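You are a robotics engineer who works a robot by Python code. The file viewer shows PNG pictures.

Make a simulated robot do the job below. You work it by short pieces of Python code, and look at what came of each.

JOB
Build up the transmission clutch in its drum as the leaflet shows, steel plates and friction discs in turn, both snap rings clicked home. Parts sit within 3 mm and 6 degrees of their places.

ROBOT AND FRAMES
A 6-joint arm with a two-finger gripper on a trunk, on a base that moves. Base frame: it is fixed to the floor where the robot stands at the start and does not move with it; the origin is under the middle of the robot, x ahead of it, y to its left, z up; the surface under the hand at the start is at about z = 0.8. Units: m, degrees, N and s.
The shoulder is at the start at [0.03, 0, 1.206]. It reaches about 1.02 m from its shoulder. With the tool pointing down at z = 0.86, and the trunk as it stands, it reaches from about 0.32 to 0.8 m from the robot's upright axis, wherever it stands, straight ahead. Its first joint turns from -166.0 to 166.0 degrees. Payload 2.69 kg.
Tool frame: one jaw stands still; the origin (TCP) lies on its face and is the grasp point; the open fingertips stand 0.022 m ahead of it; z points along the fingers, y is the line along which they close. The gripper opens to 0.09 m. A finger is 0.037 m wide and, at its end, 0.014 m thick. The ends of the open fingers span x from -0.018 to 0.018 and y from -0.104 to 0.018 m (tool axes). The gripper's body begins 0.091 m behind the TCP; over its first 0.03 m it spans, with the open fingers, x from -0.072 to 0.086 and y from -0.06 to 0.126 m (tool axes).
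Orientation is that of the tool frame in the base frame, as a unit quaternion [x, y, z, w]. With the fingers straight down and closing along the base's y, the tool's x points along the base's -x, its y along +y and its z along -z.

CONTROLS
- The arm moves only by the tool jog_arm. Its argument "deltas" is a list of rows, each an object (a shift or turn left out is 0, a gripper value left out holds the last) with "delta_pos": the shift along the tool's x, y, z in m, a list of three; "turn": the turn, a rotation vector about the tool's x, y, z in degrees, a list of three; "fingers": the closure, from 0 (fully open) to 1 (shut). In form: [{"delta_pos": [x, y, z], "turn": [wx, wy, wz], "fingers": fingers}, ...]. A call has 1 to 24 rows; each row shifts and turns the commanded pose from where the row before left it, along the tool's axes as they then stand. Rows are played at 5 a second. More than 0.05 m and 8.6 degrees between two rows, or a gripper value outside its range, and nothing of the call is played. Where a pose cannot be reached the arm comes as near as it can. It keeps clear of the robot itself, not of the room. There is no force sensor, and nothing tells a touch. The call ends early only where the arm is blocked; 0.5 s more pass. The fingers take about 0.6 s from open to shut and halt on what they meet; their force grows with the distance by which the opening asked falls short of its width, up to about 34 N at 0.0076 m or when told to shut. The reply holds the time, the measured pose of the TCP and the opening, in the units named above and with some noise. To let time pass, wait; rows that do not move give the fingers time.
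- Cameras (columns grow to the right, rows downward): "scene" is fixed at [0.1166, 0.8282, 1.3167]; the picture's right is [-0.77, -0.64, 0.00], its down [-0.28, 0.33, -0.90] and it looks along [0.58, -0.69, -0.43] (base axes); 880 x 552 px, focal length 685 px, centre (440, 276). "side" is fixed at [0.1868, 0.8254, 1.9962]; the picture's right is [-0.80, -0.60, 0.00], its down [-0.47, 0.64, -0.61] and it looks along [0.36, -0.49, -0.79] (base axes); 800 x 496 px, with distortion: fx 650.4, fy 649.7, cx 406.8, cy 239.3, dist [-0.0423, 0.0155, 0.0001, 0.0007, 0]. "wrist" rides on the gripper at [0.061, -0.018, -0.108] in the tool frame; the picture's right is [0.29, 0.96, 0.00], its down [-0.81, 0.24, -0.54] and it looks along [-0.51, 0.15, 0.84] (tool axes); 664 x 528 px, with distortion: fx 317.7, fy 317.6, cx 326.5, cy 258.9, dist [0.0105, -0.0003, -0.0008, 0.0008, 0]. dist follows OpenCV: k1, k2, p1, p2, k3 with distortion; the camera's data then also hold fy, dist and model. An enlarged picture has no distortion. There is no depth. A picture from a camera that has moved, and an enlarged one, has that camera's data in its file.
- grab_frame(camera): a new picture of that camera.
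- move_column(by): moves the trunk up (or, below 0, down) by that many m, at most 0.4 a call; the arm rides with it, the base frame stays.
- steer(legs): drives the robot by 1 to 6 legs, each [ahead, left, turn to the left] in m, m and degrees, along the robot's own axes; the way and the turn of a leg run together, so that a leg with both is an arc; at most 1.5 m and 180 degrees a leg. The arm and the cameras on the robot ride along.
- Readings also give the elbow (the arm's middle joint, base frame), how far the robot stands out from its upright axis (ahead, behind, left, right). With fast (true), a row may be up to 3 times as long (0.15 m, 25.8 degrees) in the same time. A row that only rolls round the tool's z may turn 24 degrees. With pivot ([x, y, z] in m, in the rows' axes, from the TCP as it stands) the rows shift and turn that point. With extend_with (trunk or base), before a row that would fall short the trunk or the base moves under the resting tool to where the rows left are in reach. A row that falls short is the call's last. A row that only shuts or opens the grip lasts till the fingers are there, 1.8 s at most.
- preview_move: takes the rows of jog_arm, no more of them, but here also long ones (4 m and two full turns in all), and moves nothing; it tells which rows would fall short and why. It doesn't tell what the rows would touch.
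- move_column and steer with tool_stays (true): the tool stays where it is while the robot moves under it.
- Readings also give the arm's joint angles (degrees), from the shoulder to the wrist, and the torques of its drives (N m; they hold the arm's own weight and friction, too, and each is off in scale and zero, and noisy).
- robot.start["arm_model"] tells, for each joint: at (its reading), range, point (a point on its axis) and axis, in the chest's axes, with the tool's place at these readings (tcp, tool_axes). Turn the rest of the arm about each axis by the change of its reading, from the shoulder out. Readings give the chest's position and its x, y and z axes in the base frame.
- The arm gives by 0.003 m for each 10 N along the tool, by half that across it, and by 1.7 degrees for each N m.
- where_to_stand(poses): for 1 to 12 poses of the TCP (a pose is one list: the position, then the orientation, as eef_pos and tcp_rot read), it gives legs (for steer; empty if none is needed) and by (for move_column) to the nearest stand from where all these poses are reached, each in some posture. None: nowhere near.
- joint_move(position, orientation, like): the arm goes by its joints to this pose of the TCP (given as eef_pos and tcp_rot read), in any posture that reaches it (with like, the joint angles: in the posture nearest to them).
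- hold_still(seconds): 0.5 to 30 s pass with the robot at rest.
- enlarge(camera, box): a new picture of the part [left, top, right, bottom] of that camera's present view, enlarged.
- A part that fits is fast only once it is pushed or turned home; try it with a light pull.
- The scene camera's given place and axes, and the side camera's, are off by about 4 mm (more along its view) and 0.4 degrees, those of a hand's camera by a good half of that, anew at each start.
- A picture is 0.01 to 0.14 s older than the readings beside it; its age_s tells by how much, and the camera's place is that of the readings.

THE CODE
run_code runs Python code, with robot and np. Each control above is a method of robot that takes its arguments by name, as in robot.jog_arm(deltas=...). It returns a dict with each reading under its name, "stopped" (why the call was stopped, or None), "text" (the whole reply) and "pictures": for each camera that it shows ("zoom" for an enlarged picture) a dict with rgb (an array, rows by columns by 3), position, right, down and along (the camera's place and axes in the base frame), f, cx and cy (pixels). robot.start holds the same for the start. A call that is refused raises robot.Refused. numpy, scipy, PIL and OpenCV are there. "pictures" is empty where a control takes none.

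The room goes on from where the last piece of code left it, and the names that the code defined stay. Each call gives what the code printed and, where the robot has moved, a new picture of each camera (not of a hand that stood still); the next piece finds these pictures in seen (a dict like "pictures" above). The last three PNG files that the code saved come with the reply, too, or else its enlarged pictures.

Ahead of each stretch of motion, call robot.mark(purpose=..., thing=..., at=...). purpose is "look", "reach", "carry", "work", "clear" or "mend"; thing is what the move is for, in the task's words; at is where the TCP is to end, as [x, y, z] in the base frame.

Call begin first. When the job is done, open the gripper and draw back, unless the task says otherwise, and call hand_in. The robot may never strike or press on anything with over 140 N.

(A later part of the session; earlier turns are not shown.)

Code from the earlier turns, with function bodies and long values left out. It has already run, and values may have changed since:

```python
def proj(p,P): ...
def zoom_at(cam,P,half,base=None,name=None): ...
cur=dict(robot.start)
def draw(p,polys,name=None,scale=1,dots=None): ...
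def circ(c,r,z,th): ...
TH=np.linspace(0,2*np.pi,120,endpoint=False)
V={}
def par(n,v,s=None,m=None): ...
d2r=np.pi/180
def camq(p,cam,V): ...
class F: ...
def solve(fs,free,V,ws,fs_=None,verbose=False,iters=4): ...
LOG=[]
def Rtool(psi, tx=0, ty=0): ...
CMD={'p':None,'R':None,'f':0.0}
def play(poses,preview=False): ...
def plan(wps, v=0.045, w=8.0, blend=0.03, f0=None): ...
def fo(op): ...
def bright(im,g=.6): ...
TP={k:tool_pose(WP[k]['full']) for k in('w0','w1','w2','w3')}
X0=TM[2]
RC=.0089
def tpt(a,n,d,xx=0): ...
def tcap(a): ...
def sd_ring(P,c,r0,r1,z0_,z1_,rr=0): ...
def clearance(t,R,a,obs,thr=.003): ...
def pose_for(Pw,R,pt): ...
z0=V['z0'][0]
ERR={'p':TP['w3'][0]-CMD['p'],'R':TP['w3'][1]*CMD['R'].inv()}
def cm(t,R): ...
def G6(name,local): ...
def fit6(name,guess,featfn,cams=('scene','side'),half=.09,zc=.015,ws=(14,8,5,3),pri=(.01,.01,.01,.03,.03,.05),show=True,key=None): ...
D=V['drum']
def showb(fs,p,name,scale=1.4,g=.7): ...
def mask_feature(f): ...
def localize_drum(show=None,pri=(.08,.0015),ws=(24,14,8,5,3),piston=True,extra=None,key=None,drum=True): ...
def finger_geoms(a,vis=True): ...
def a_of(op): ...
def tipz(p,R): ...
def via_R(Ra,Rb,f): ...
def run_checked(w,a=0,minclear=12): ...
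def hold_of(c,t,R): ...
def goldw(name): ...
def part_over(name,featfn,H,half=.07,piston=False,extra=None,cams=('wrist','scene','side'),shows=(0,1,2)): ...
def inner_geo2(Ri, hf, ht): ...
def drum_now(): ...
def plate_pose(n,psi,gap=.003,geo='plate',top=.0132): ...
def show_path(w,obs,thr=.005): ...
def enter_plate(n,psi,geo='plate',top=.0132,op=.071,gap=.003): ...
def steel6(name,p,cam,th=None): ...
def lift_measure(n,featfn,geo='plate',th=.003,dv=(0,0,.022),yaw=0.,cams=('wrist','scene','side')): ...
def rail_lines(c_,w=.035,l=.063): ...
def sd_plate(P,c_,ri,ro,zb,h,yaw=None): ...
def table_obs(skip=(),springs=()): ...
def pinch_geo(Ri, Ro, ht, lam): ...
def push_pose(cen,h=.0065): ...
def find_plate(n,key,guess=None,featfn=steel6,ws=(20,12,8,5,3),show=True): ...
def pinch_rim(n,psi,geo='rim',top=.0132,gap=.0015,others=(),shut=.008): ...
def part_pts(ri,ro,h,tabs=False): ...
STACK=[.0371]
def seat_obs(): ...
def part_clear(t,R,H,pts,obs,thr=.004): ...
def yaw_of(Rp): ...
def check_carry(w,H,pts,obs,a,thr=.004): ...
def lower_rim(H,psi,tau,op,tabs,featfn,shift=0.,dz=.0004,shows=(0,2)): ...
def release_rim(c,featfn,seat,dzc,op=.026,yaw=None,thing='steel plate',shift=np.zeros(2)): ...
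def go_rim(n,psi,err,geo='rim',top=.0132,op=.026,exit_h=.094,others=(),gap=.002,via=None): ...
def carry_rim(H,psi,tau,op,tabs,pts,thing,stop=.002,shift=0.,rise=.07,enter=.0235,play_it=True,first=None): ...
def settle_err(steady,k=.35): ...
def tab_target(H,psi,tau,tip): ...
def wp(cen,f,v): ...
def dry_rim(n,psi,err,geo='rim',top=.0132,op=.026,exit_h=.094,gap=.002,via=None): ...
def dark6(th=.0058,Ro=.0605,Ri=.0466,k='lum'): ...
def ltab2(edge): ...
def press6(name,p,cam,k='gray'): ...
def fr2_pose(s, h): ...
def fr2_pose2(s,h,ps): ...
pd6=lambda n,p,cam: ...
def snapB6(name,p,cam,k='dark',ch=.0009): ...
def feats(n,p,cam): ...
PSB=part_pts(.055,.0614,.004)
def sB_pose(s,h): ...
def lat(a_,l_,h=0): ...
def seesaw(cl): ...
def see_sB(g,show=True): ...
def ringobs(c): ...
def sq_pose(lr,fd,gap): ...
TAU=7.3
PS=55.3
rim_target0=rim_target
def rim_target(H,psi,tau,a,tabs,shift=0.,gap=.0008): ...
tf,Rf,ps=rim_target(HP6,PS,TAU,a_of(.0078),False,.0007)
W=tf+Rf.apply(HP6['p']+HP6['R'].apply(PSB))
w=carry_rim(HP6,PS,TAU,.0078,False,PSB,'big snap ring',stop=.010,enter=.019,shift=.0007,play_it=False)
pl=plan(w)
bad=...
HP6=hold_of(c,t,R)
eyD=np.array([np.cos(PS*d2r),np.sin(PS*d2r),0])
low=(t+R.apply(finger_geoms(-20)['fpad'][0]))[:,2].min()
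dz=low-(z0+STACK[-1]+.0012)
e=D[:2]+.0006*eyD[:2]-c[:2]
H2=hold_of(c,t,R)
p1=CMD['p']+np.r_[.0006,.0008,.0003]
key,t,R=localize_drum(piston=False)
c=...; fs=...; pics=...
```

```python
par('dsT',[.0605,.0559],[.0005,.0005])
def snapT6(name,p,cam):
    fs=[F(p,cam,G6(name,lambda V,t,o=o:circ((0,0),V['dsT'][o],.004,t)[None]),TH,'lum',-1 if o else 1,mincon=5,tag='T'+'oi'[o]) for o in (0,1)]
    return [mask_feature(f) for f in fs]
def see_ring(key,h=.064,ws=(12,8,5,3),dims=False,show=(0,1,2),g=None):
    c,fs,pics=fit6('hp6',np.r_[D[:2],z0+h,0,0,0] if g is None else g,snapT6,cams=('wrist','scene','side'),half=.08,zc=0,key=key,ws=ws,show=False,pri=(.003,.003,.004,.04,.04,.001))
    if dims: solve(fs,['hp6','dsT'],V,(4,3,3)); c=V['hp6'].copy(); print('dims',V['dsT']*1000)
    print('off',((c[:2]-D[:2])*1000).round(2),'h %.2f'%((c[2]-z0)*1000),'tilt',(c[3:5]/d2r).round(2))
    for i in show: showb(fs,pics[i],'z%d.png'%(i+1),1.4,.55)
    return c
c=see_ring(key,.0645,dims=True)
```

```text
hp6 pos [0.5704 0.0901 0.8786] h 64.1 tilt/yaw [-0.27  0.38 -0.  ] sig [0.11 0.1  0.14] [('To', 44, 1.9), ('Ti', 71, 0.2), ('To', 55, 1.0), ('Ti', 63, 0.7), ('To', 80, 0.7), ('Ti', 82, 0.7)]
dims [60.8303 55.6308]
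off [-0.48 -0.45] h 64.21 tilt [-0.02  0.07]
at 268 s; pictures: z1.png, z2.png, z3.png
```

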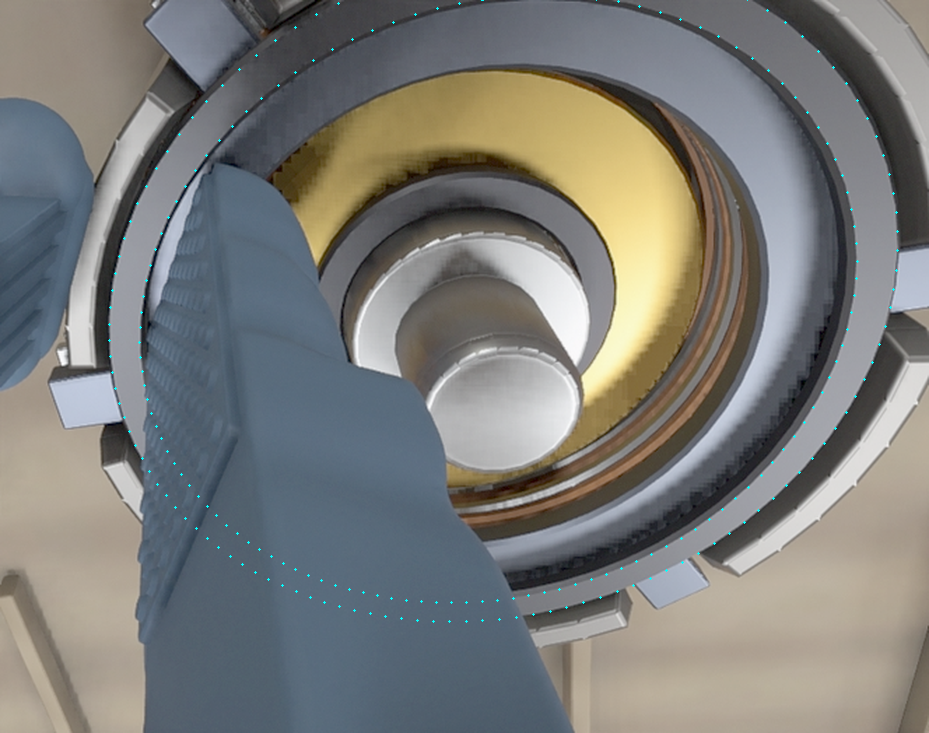

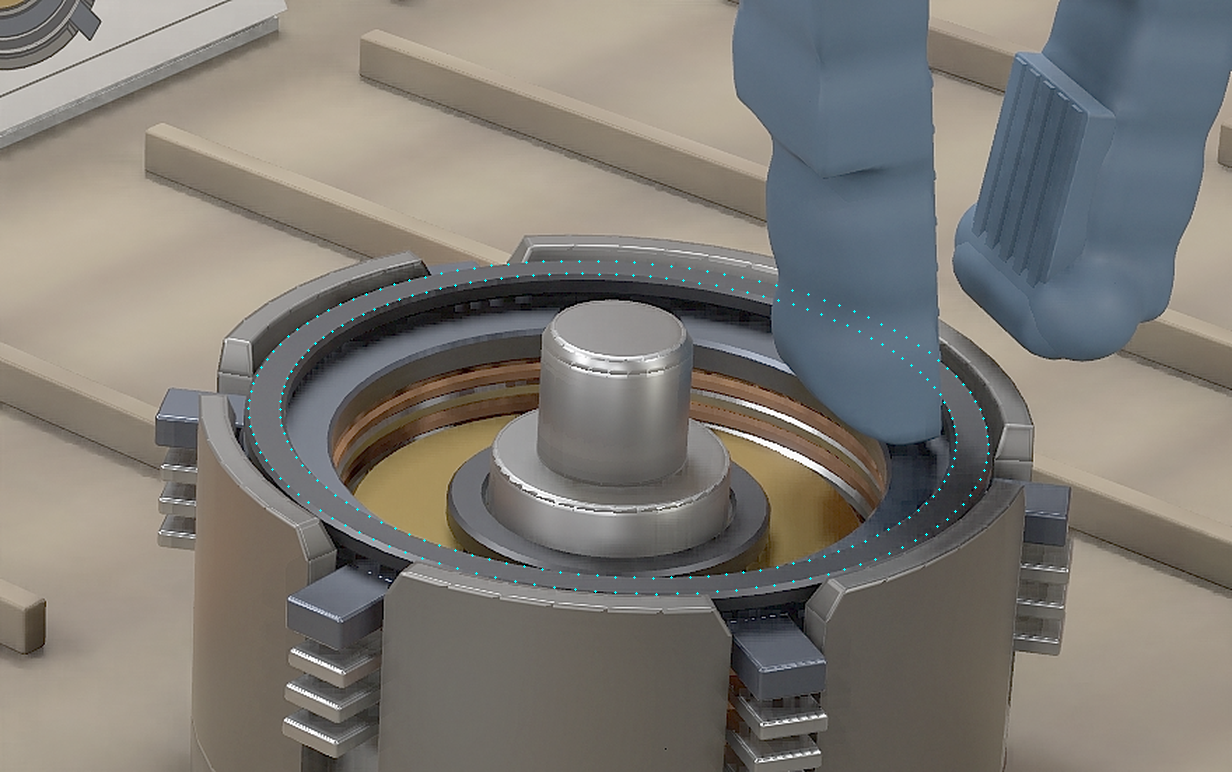

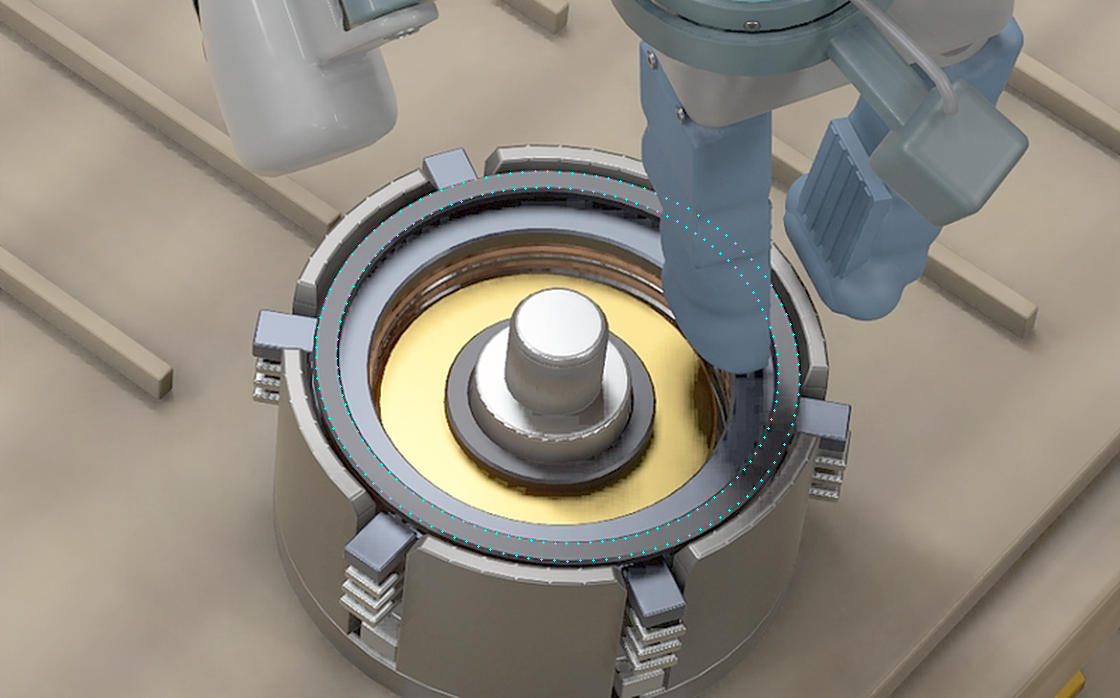

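```python
PTIP=np.array([X0,.0014,.0203]); t,R=TP[key]; tipw=t+R.apply(PTIP); print('tip r %.1f h %.1f'%(-(tipw[:2]-D[:2])@eyD[:2]*1000,(tipw[2]-z0)*1000),'lat',(tipw[:2]-D[:2])@[-eyD[1],eyD[0]]*1000)
Rp=R; tau0=np.mean([l['joint torques'] for l in LOG[-3:]],0)
def tip_pose(r_,h_,Rp=Rp,e_=eyD): return pose_for(np.r_[D[:2]-e_[:2]*r_/1000,z0+h_/1000],Rp,PTIP),Rp
r0=-(tipw[:2]-D[:2])@eyD[:2]*1000
seq=[(r0-.6,67.5),(r0,71.5),(57.5,72.3),(59.3,71),(59.3,68),(59.3,64.5),(59.3,61.5),(59.3,60)]
for a_ in seq[:5]: print(a_,clearance(*tip_pose(*a_),a_of(.0144),seat_obs(),.005))
robot.mark(purpose='work',thing='big snap ring',at=[float(v) for v in tip_pose(59.3,66.3)[0]])
r=play([cm(*tip_pose(*a_))+(None,) for a_ in seq]); E0=dict(ERR)
key,t,R=localize_drum(piston=False); tipw=t+R.apply(PTIP); print('tip r %.1f h %.1f'%(-(tipw[:2]-D[:2])@eyD[:2]*1000,(tipw[2]-z0)*1000),'force by give %.0f'%((ERR['p'][2]-E0['p'][2])/.0003),'dtau',(np.array(r['joint torques'])-tau0).round(1)); ERR.update(E0)
c=see_ring(key,.063)
```

```text
tip r 52.9 h 64.7 lat -0.18543630286864157
(np.float64(52.299443474794096), 67.5) {'fpad-stack': 4.0}
(np.float64(52.8994434747941), 71.5) {}
(57.5, 72.3) {'fpad-wall': 4.2}
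(59.3, 71) {'fpad-wall': 2.1}
(59.3, 68) {'fpad-wall': 1.9, 'fpad-stack': 4.4}
t=270.1 stop None [0.5378, 0.0422, 0.9006] [0.298, 0.953, -0.051, -0.017] open 0.0144 base [0.1838, 0.3449, -0.1] chest [0.1869, 0.3409, 1.0867]
   err mm [-1.9 -2.   5.1] deg [-0.06  0.27 -0.32] q [39.7, 24.9, 0.0, 123.7, -11.9, 31.4, 5.0] tau [1.07, -13.91, -0.31, -2.18, 0.13, -0.14, -0.07]
w114 corr [-0.  0.  0.] [-0.2  -0.37 -0.11] [('rimo', 51, 0.6), ('rimi', 53, 0.6), ('hub', 32, 2.6)]
   tool [0.5384 0.0419 0.9008] minus cmd mm [-1.3 -2.3  5.3] deg [-0.1   0.31 -0.23]
tip r 59.4 h 65.9 force by give 20 dtau [-1.1  6.8 -0.3  3.6  0.3 -0.1  0. ]
hp6 pos [0.5705 0.0904 0.8783] h 63.8 tilt/yaw [ 1.7  -1.44  0.  ] sig [0.09 0.11 0.17] [('To', 57, 0.3), ('Ti', 60, 0.2), ('To', 59, 0.6), ('Ti', 40, 0.2), ('To', 93, 0.3), ('Ti', 77, 0.2)]
off [-0.32 -0.25] h 63.80 tilt [ 1.7  -1.44]
at 270 s; pictures: scene, wrist, side, z1.png, z2.png, z3.png
```

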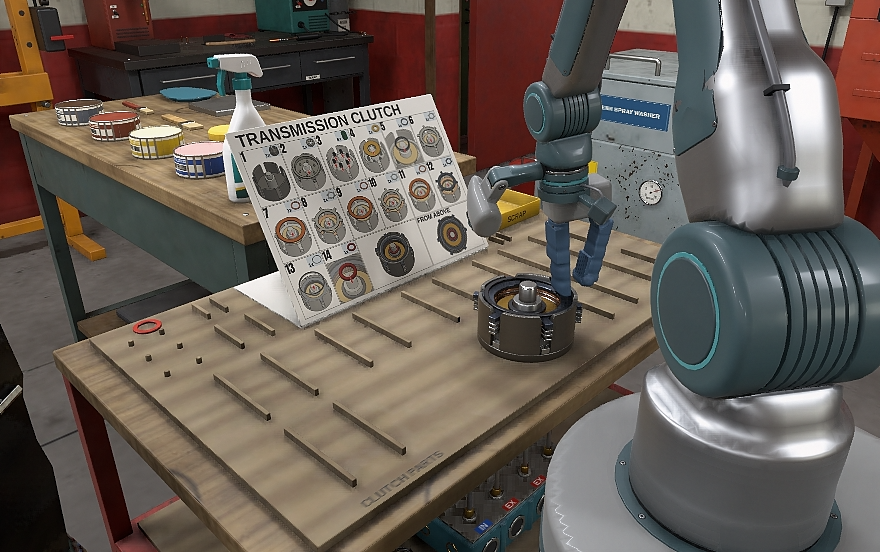

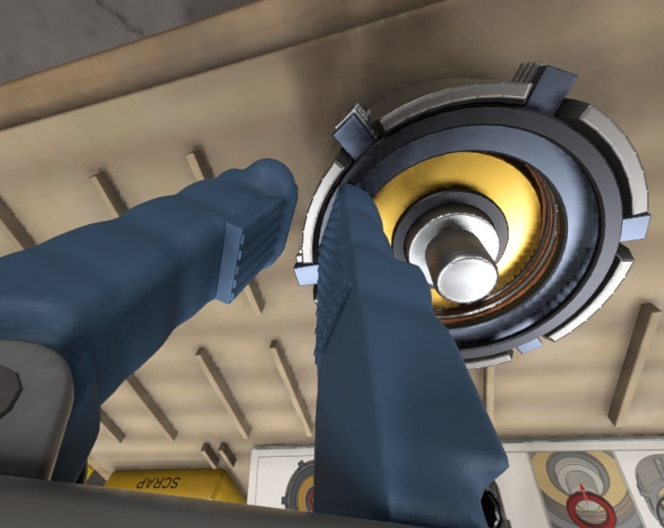

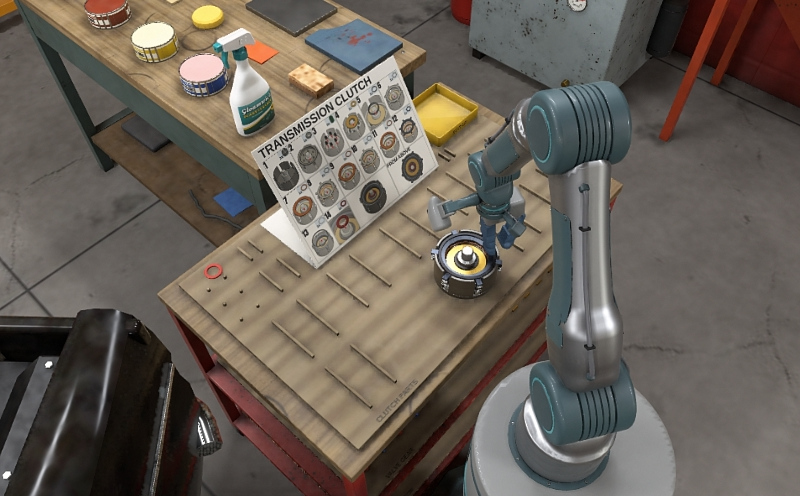

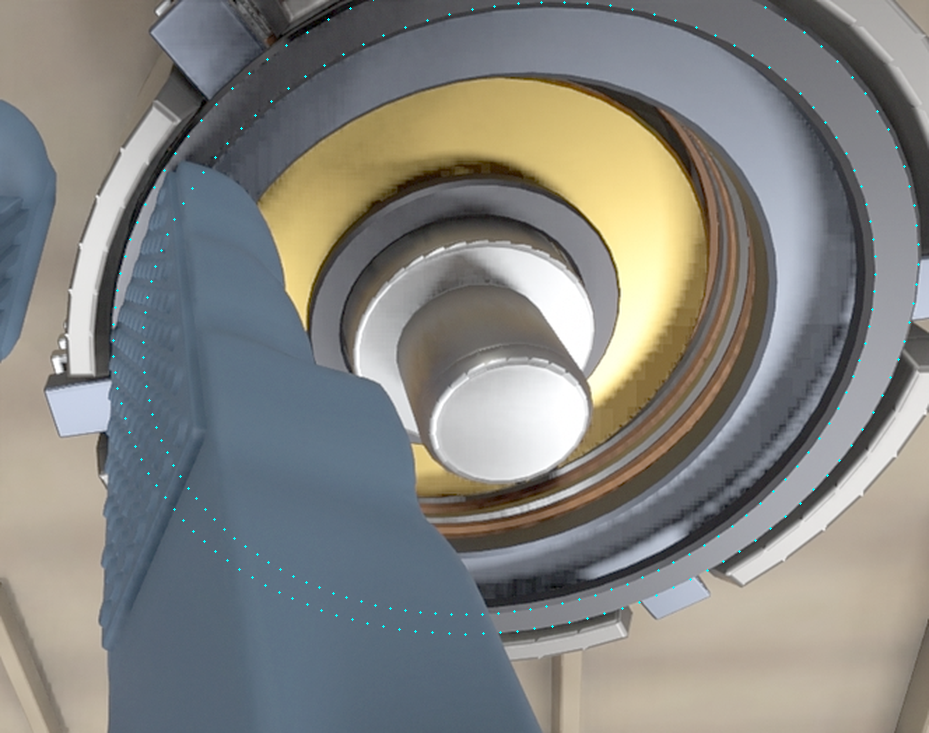

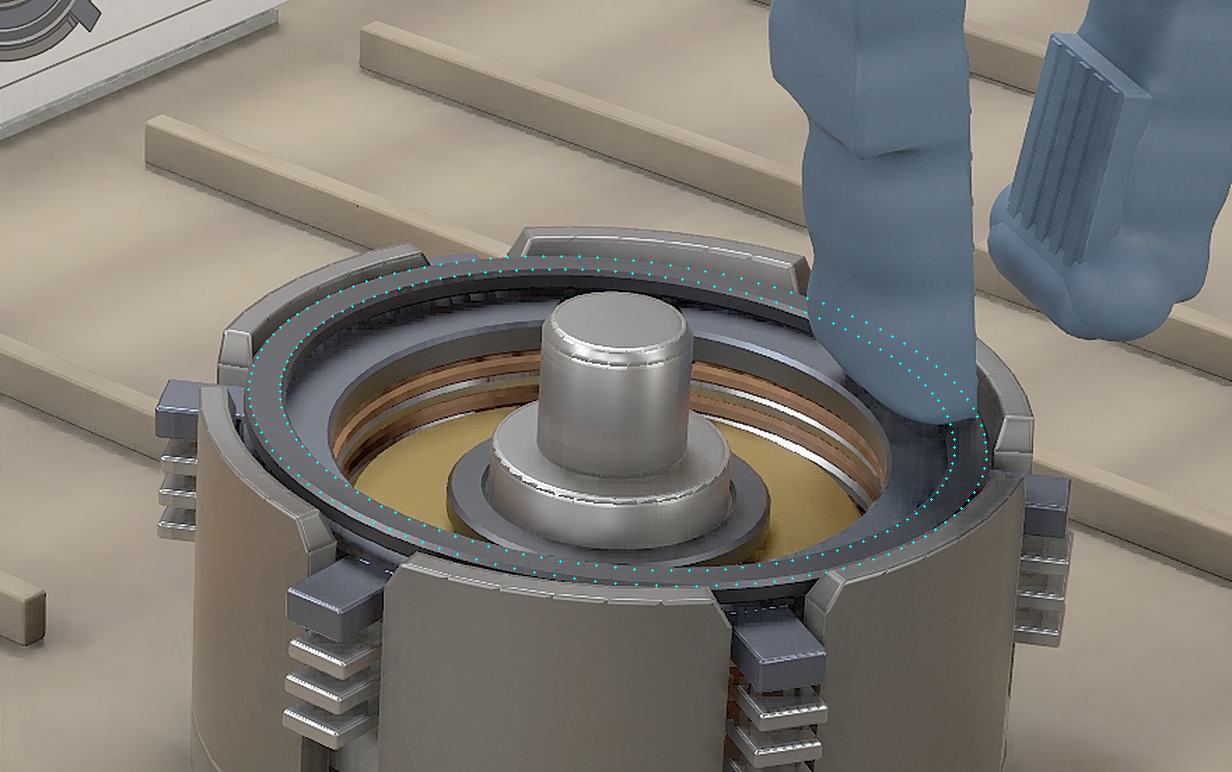

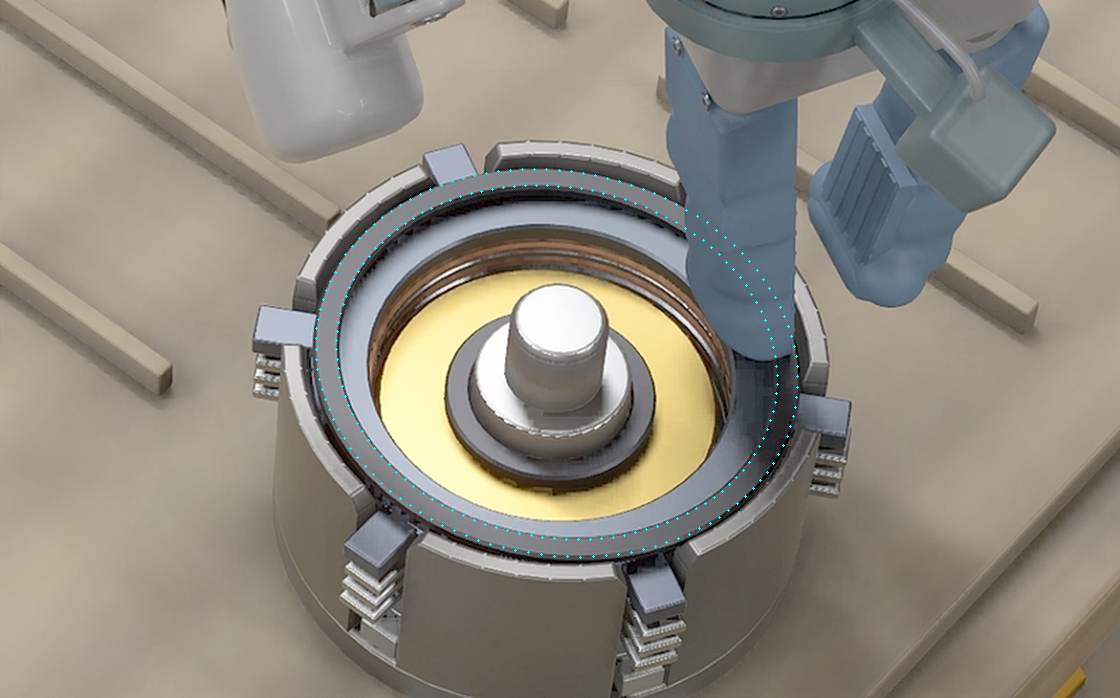

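```python
print(cur['clock'],cur['opening'],CMD,ERR['p'])
amax=a_of(.0903); print('a max',amax,'ttip',tpt(amax,.0012,.0948),'tcap',tcap(amax))
from scipy.optimize import brentq
def ring_at(h): return lambda P:sd_ring(P,D,.0553,.0612,z0+h/1000,z0+h/1000+.004)
def two_pose(yf_,lam_,h_,ps=55.3):
    Rr=Rtool(ps,-lam_); e_=np.array([np.cos(ps*d2r),np.sin(ps*d2r)]); return pose_for(np.r_[D[:2]+e_*yf_/1000,z0+h_/1000],Rr,PTIP),Rr
for yf_ in (46,47.5,49,50.5):
    for lam_ in (8,9,10,11):
        o=clearance(*two_pose(yf_,lam_,66.3),amax,{**seat_obs(),'ring':ring_at(62.3)},.004); print(yf_,lam_,o)
```

```text
270.1 0.0144 {'p': array([0.5397, 0.0442, 0.8955]), 'R': Rotation.from_matrix(array([[-0.825 ,  0.5622, -0.0576],
                            [ 0.5651,  0.8205, -0.0863],
                            [-0.0013, -0.1037, -0.9946]])), 'f': 0.8394241417497231} [-0.0016 -0.002  -0.0007]
a max 32.94 ttip [ 0.0006 -0.0968 -0.0049] tcap [ 0.0006 -0.0979 -0.0097]
46 8 {'fpad-ring': 0.9}
46 9 {'fpad-ring': 1.0, 'ttip-wall': 3.8, 'ttip-ring': 3.8, 'tcap-wall': 2.9}
46 10 {'fpad-ring': 1.1, 'ttip-wall': 2.7, 'ttip-ring': 2.1, 'tcap-wall': 1.3, 'tcap-ring': 3.4}
46 11 {'fpad-ring': 1.2, 'tpad-wall': 3.7, 'tpad-ring': 3.8, 'ttip-wall': 1.8, 'ttip-ring': 0.3, 'tcap-wall': -0.3, 'tcap-ring': 1.6}
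47.5 8 {'fpad-wall': 2.7, 'fpad-ring': 0.7}
47.5 9 {'fpad-wall': 2.7, 'fpad-ring': 0.8, 'ttip-ring': 3.8, 'tcap-wall': 3.7}
47.5 10 {'fpad-wall': 2.7, 'fpad-ring': 0.9, 'ttip-wall': 3.9, 'ttip-ring': 2.1, 'tcap-wall': 2.1, 'tcap-ring': 3.4}
47.5 11 {'fpad-wall': 2.8, 'fpad-ring': 1.0, 'ttip-wall': 3.2, 'ttip-ring': 0.3, 'tcap-wall': 0.6, 'tcap-ring': 1.6}
49 8 {'fpad-wall': 1.2, 'fpad-ring': 0.4}
49 9 {'fpad-wall': 1.3, 'fpad-ring': 0.5, 'ttip-ring': 4.0}
49 10 {'fpad-wall': 1.3, 'fpad-ring': 0.5, 'ttip-ring': 2.2, 'tcap-wall': 3.1, 'tcap-ring': 3.4}
49 11 {'fpad-wall': 1.3, 'fpad-ring': 0.6, 'ttip-ring': 0.5, 'tcap-wall': 1.7, 'tcap-ring': 1.6}
50.5 8 {'fpad-wall': -0.2, 'fpad-ring': 0.3}
50.5 9 {'fpad-wall': -0.2, 'fpad-ring': 0.3}
50.5 10 {'fpad-wall': -0.1, 'fpad-ring': 0.4, 'ttip-ring': 2.6, 'tcap-ring': 3.4}
50.5 11 {'fpad-wall': -0.1, 'fpad-ring': 0.4, 'ttip-ring': 0.9, 'tcap-wall': 2.8, 'tcap-ring': 1.6}
at 270 s; pictures: none, as the robot has not moved
```

```python
YF,LAM2=49.2,11.7
print(clearance(*two_pose(YF,LAM2,66.0),amax,{**seat_obs(),'ring':ring_at(62.3)},.004))
Ra=CMD['R']; p0=CMD['p'].copy(); ph,Rh=cm(*two_pose(YF,LAM2,74))
def via_tip(y_,h_,f): R_=via_R(Ra,Rh,f); return pose_for(np.r_[D[:2]+eyD[:2]*y_/1000,z0+h_/1000],R_,PTIP)-ERR['p'],R_
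w=[via_tip(-58.5,74,0)+(None,.014),via_tip(-45,93,.15)+(0.,.024),via_tip(36,93,.85)+(None,.032),via_tip(YF,84,1)+(None,.02),(ph,Rh,None,.01)]
show_path(w,{**seat_obs()},.006); pl=plan(w)
prev=None; worst=99
for (p_,R_,f_),(p2,R2,f2) in zip(pl[1:-1],pl[2:]):
    for s_ in (0,.5):
        for a_ in (a_of(.0144),a_of(.05),amax)[(0 if p2[2]>ph[2]+.012 else 2):]:
            o=clearance(p_*(1-s_)+p2*s_+ERR['p'],via_R(R_,R2,s_),a_,seat_obs(),.003)
            if o: print(round(tipz(p_,R_)*1000),round(a_),o)
print(play(pl,True))
```

```text
{'fpad-wall': 1.2, 'fpad-stack': 3.7, 'fpad-ring': 0.3, 'tpad-ring': 3.5, 'ttip-stack': 2.8, 'ttip-ring': -1.0, 'tcap-wall': 0.8, 'tcap-ring': 0.0}
   65.8 14.5 {'fpad-wall': 2.2, 'fpad-stack': 2.2, 'fbody-wall': 4.7}
[66, 80, 92, 94, 94, 89, 80, 76]
8 rows: every row is in reach
every row is in reach
at 270 s; pictures: scene, wrist, side
```

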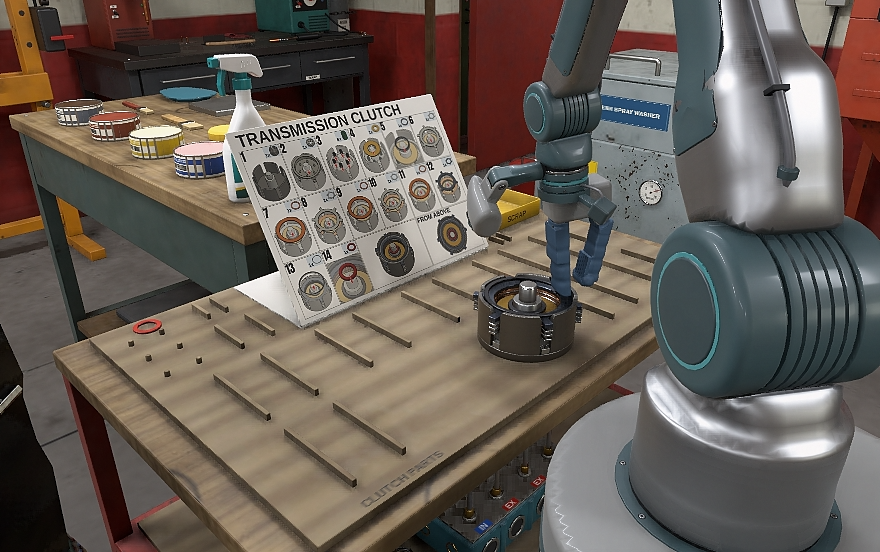

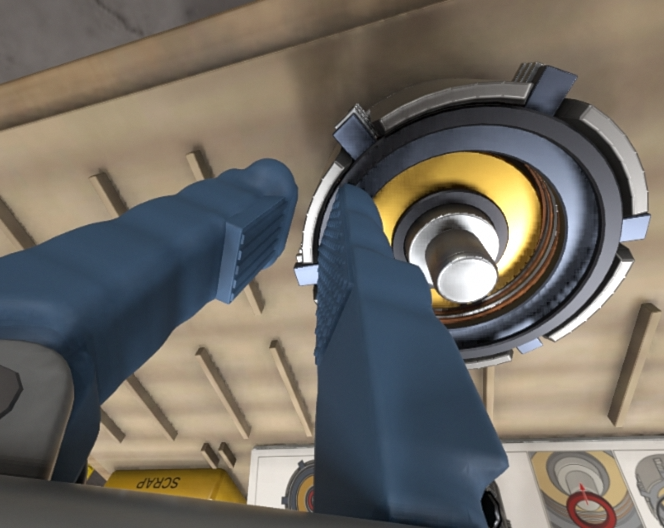

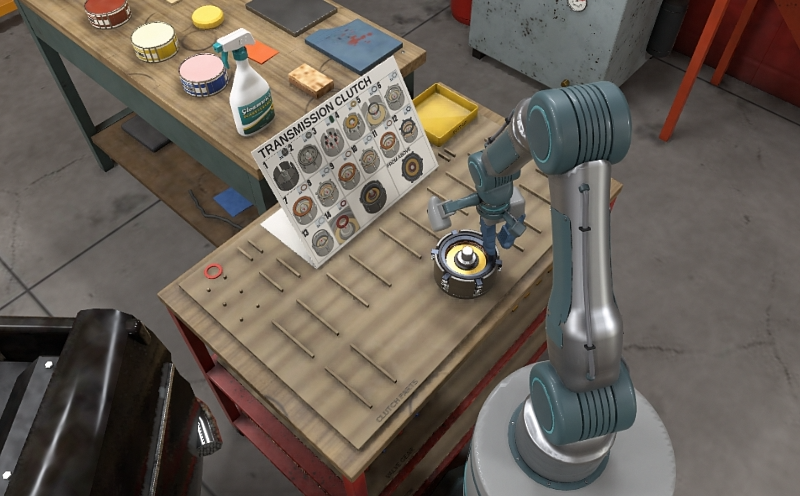

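```python
LAM2=10.7; ph,Rh=cm(*two_pose(YF,LAM2,73.5))
w=[via_tip(-58.5,74,0)+(None,.014),via_tip(-45,93,.15)+(0.,.024),via_tip(36,93,.85)+(None,.032),via_tip(YF,84,1)+(None,.02),(ph,Rh,None,.01)]
robot.mark(purpose='work',thing='big snap ring',at=[float(v) for v in two_pose(YF,LAM2,65.6)[0]])
r=run_checked(w,amax)
key,t,R=localize_drum(piston=False); tipw=t+R.apply(PTIP); print('tip y %.1f h %.1f lat %.1f'%((tipw[:2]-D[:2])@eyD[:2]*1000,(tipw[2]-z0)*1000,(tipw[:2]-D[:2])@[-eyD[1],eyD[0]]*1000),(R*Rtool(55.3,-LAM2).inv()).as_rotvec()/d2r)
c=see_ring(key,.0642,show=(0,))
for i,cam in enumerate(('scene','side')):
    p=zoom_at(cam,np.r_[D[:2],z0+.07],.08); q=camq(p,cam,V); G=finger_geoms(a_of(r['opening']))
    tt=[t+R.apply(np.array([[X0+sx*.0184,yy,.0203] for sx in(-1,1) for yy in(.0014,.0125)]))]
    cen=t+R.apply(G['tcap'][0][[0,-1]]); th=np.linspace(0,2*np.pi,40); rr=np.array([q['right'],q['down']])
    dots=[(proj(q,tt[0]),'red')]+[(proj(q,c_+RC*np.c_[np.cos(th),np.sin(th)]@rr),'yellow') for c_ in cen]
    qq=dict(p); qq['rgb']=bright(p['rgb'],.6); draw(qq,[],'z%d.png'%(i+2),1.4,dots)
```

```text
leaflet ((196, 'gray'), 0.443)
8 rows: every row is in reach
t=272.3 stop None [0.5953, 0.1265, 0.9089] [0.293, 0.951, 0.09, 0.03] open 0.0894 base [0.1838, 0.3449, -0.1] chest [0.1867, 0.3403, 1.0861]
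   err mm [-2.7 -2.1  0.5] deg [0.1  0.16 0.1 ] q [35.4, 23.8, 0.0, 124.4, 20.0, 33.1, -18.2] tau [2.04, -19.47, -0.13, -5.87, 0.18, 0.04, -0.14]
w115 corr [0.   0.01 0.  ] [-0.49  0.51 -0.62] [('rimo', 29, 0.2), ('rimi', 40, 0.1), ('hub', 22, 2.5)]
   tool [0.5971 0.1274 0.9081] minus cmd mm [-0.9 -1.2 -0.3] deg [-0.07  0.17  0.03]
tip y 50.3 h 73.9 lat -0.2 [-0.154  -0.2982  0.352 ]
hp6 pos [0.5711 0.0913 0.8781] h 63.6 tilt/yaw [-0.57 -0.18  0.  ] sig [0.16 0.11 0.16] [('To', 56, 0.3), ('Ti', 62, 0.2), ('To', 49, 0.8), ('Ti', 35, 0.2), ('To', 66, 0.5), ('Ti', 41, 0.3)]
off [0.27 0.61] h 63.61 tilt [-0.57 -0.18]
at 272 s; pictures: scene, wrist, side, z1.png, z2.png, z3.png
```

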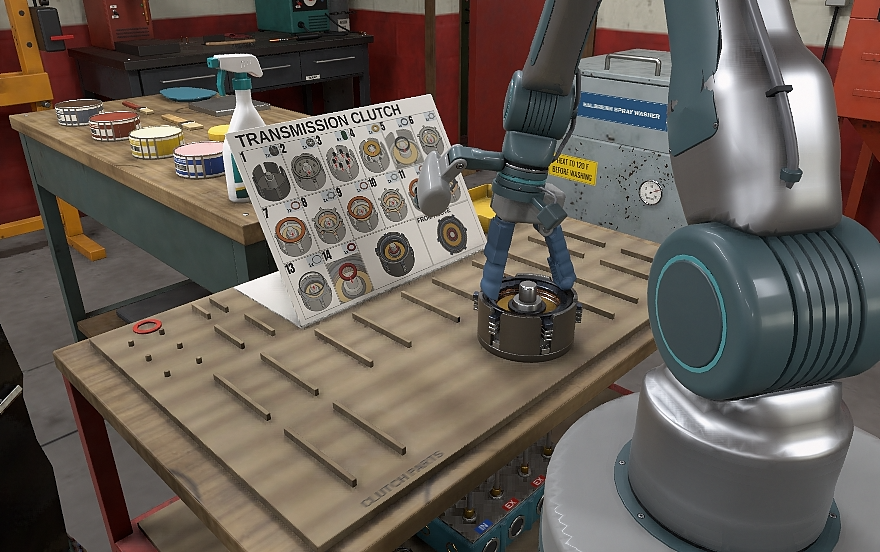

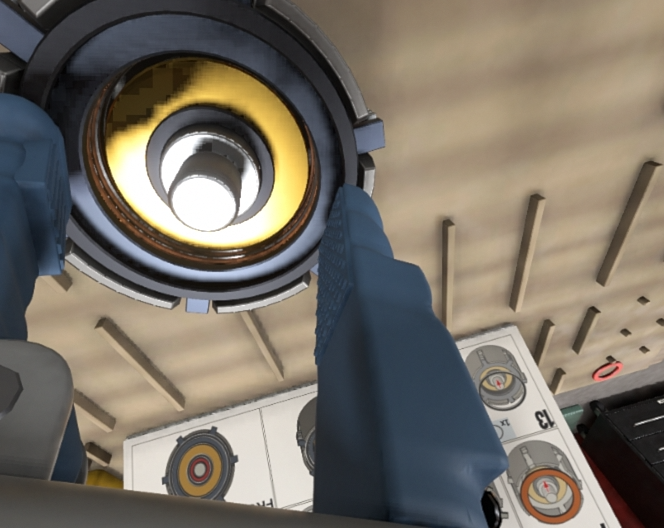

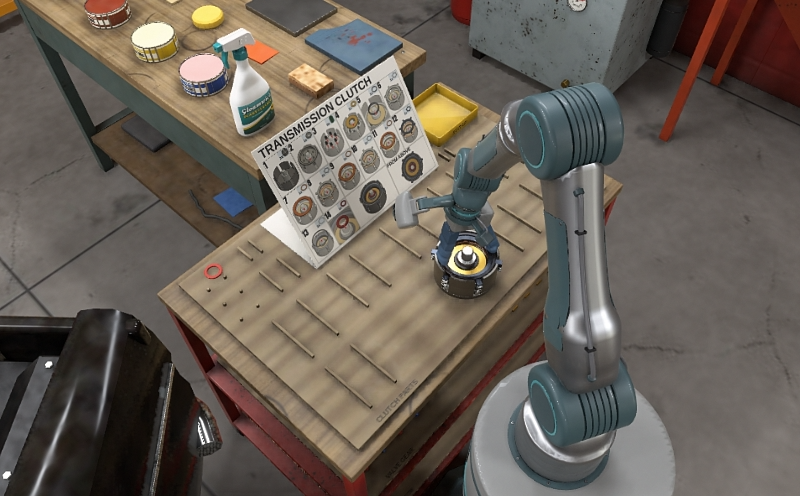

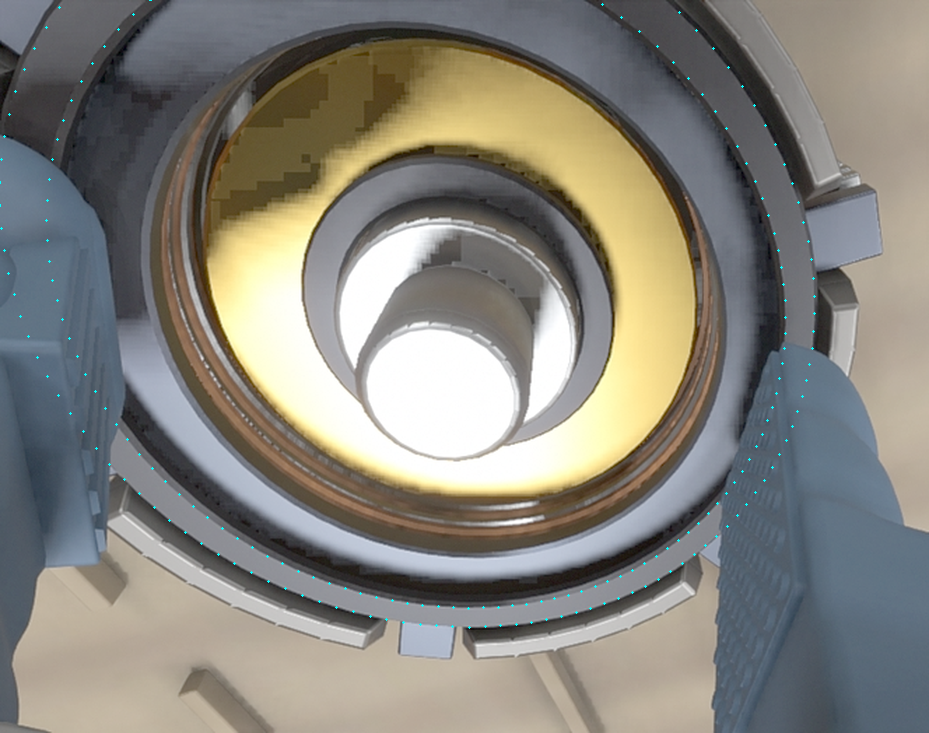

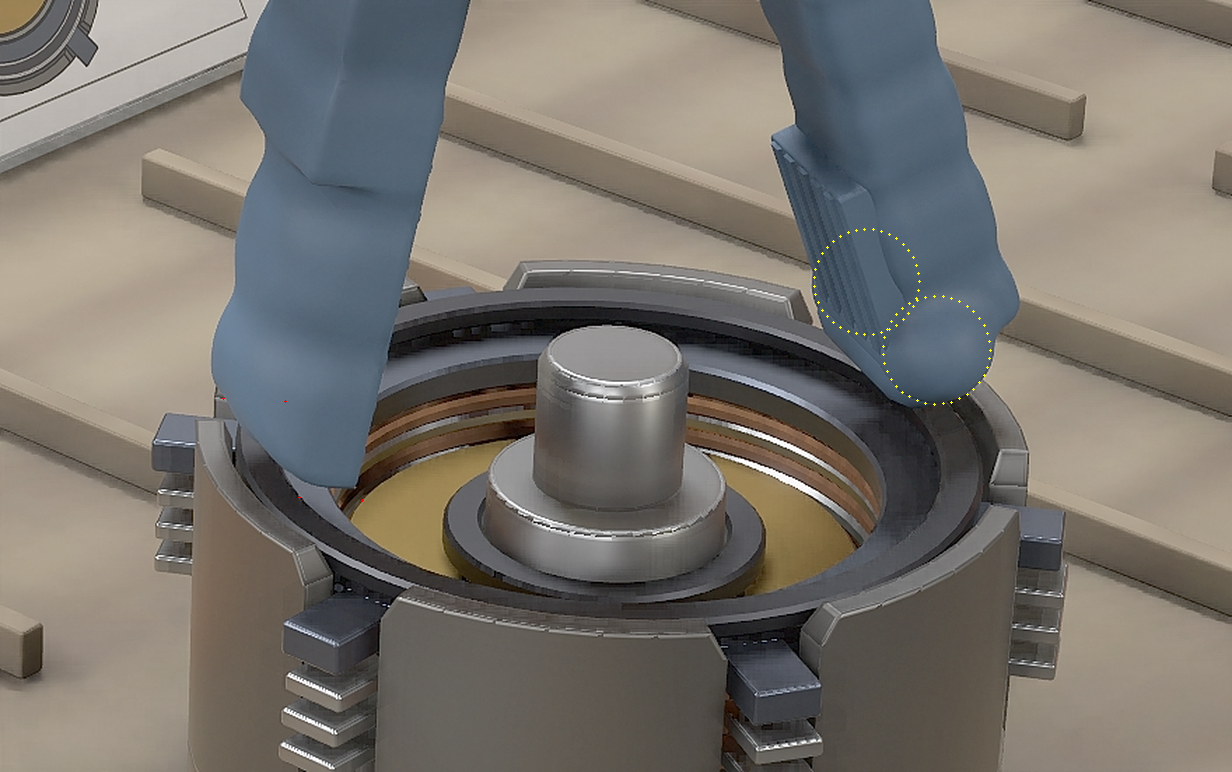

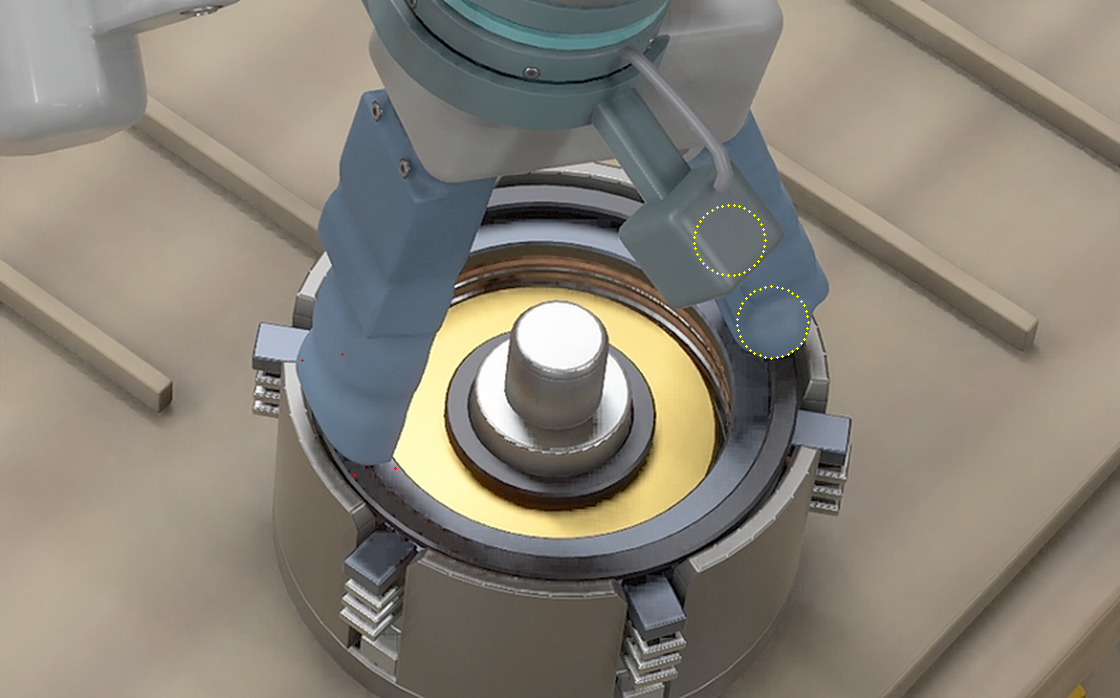

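```python
tau0=np.array(r['joint torques']); ERR['p']=ERR['p']+np.array([-.0004,-.0003,0]); E0=dict(ERR); YF=50.2
def press2(hs,show=(1,),yf=None):
    global r,key,t,R,c
    ERR.update(E0); r=play([cm(*two_pose(YF if yf is None else yf,LAM2,h_))+(None,) for h_ in hs])
    key,t,R=localize_drum(piston=False); tipw=t+R.apply(PTIP)
    print('tip y %.1f h %.1f'%((tipw[:2]-D[:2])@eyD[:2]*1000,(tipw[2]-z0)*1000),'force by give %.0f'%((ERR['p'][2]-E0['p'][2])/.0003),'dtau',(np.array(r['joint torques'])-tau0).round(1),'rot',((R*Rtool(55.3,-LAM2).inv()).as_rotvec()/d2r).round(2)); ERR.update(E0)
    c=see_ring(key,.063,show=show)
press2((71,67.5,64,61,59.5),show=(0,1,2))
```

```text
t=273.6 stop None [0.5961, 0.1257, 0.8984] [0.298, 0.95, 0.085, 0.032] open 0.0894 base [0.1838, 0.3449, -0.1] chest [0.188, 0.3416, 1.087]
   err mm [-2.2 -3.2  4.5] deg [-0.64 -0.14 -0.16] q [35.2, 25.0, 0.0, 124.6, 20.2, 31.6, -17.9] tau [2.41, -11.65, -0.13, -2.43, -0.32, -0.24, -0.12]
w116 corr [0. 0. 0.] [ 0.43  0.57 -0.89] [('rimo', 30, 0.0), ('rimi', 39, 0.2), ('hub', 16, 2.4)]
   tool [0.5971 0.1271 0.8993] minus cmd mm [-1.2 -1.8  5.3] deg [-0.57  0.02 -0.11]
tip y 49.9 h 65.0 force by give 19 dtau [ 0.4  7.8  0.   3.4 -0.5 -0.3  0. ] rot [-0.5  -0.15 -0.13]
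hp6 pos [0.5708 0.0909 0.8769] h 62.4 tilt/yaw [-0.55 -0.22  0.  ] sig [0.15 0.12 0.18] [('To', 54, 0.3), ('Ti', 60, 0.2), ('To', 34, 0.4), ('Ti', 38, 0.2), ('To', 40, 0.8), ('Ti', 37, 0.3)]
off [0.05 0.18] h 62.42 tilt [-0.55 -0.22]
at 274 s; pictures: scene, wrist, side, z1.png, z2.png, z3.png
```

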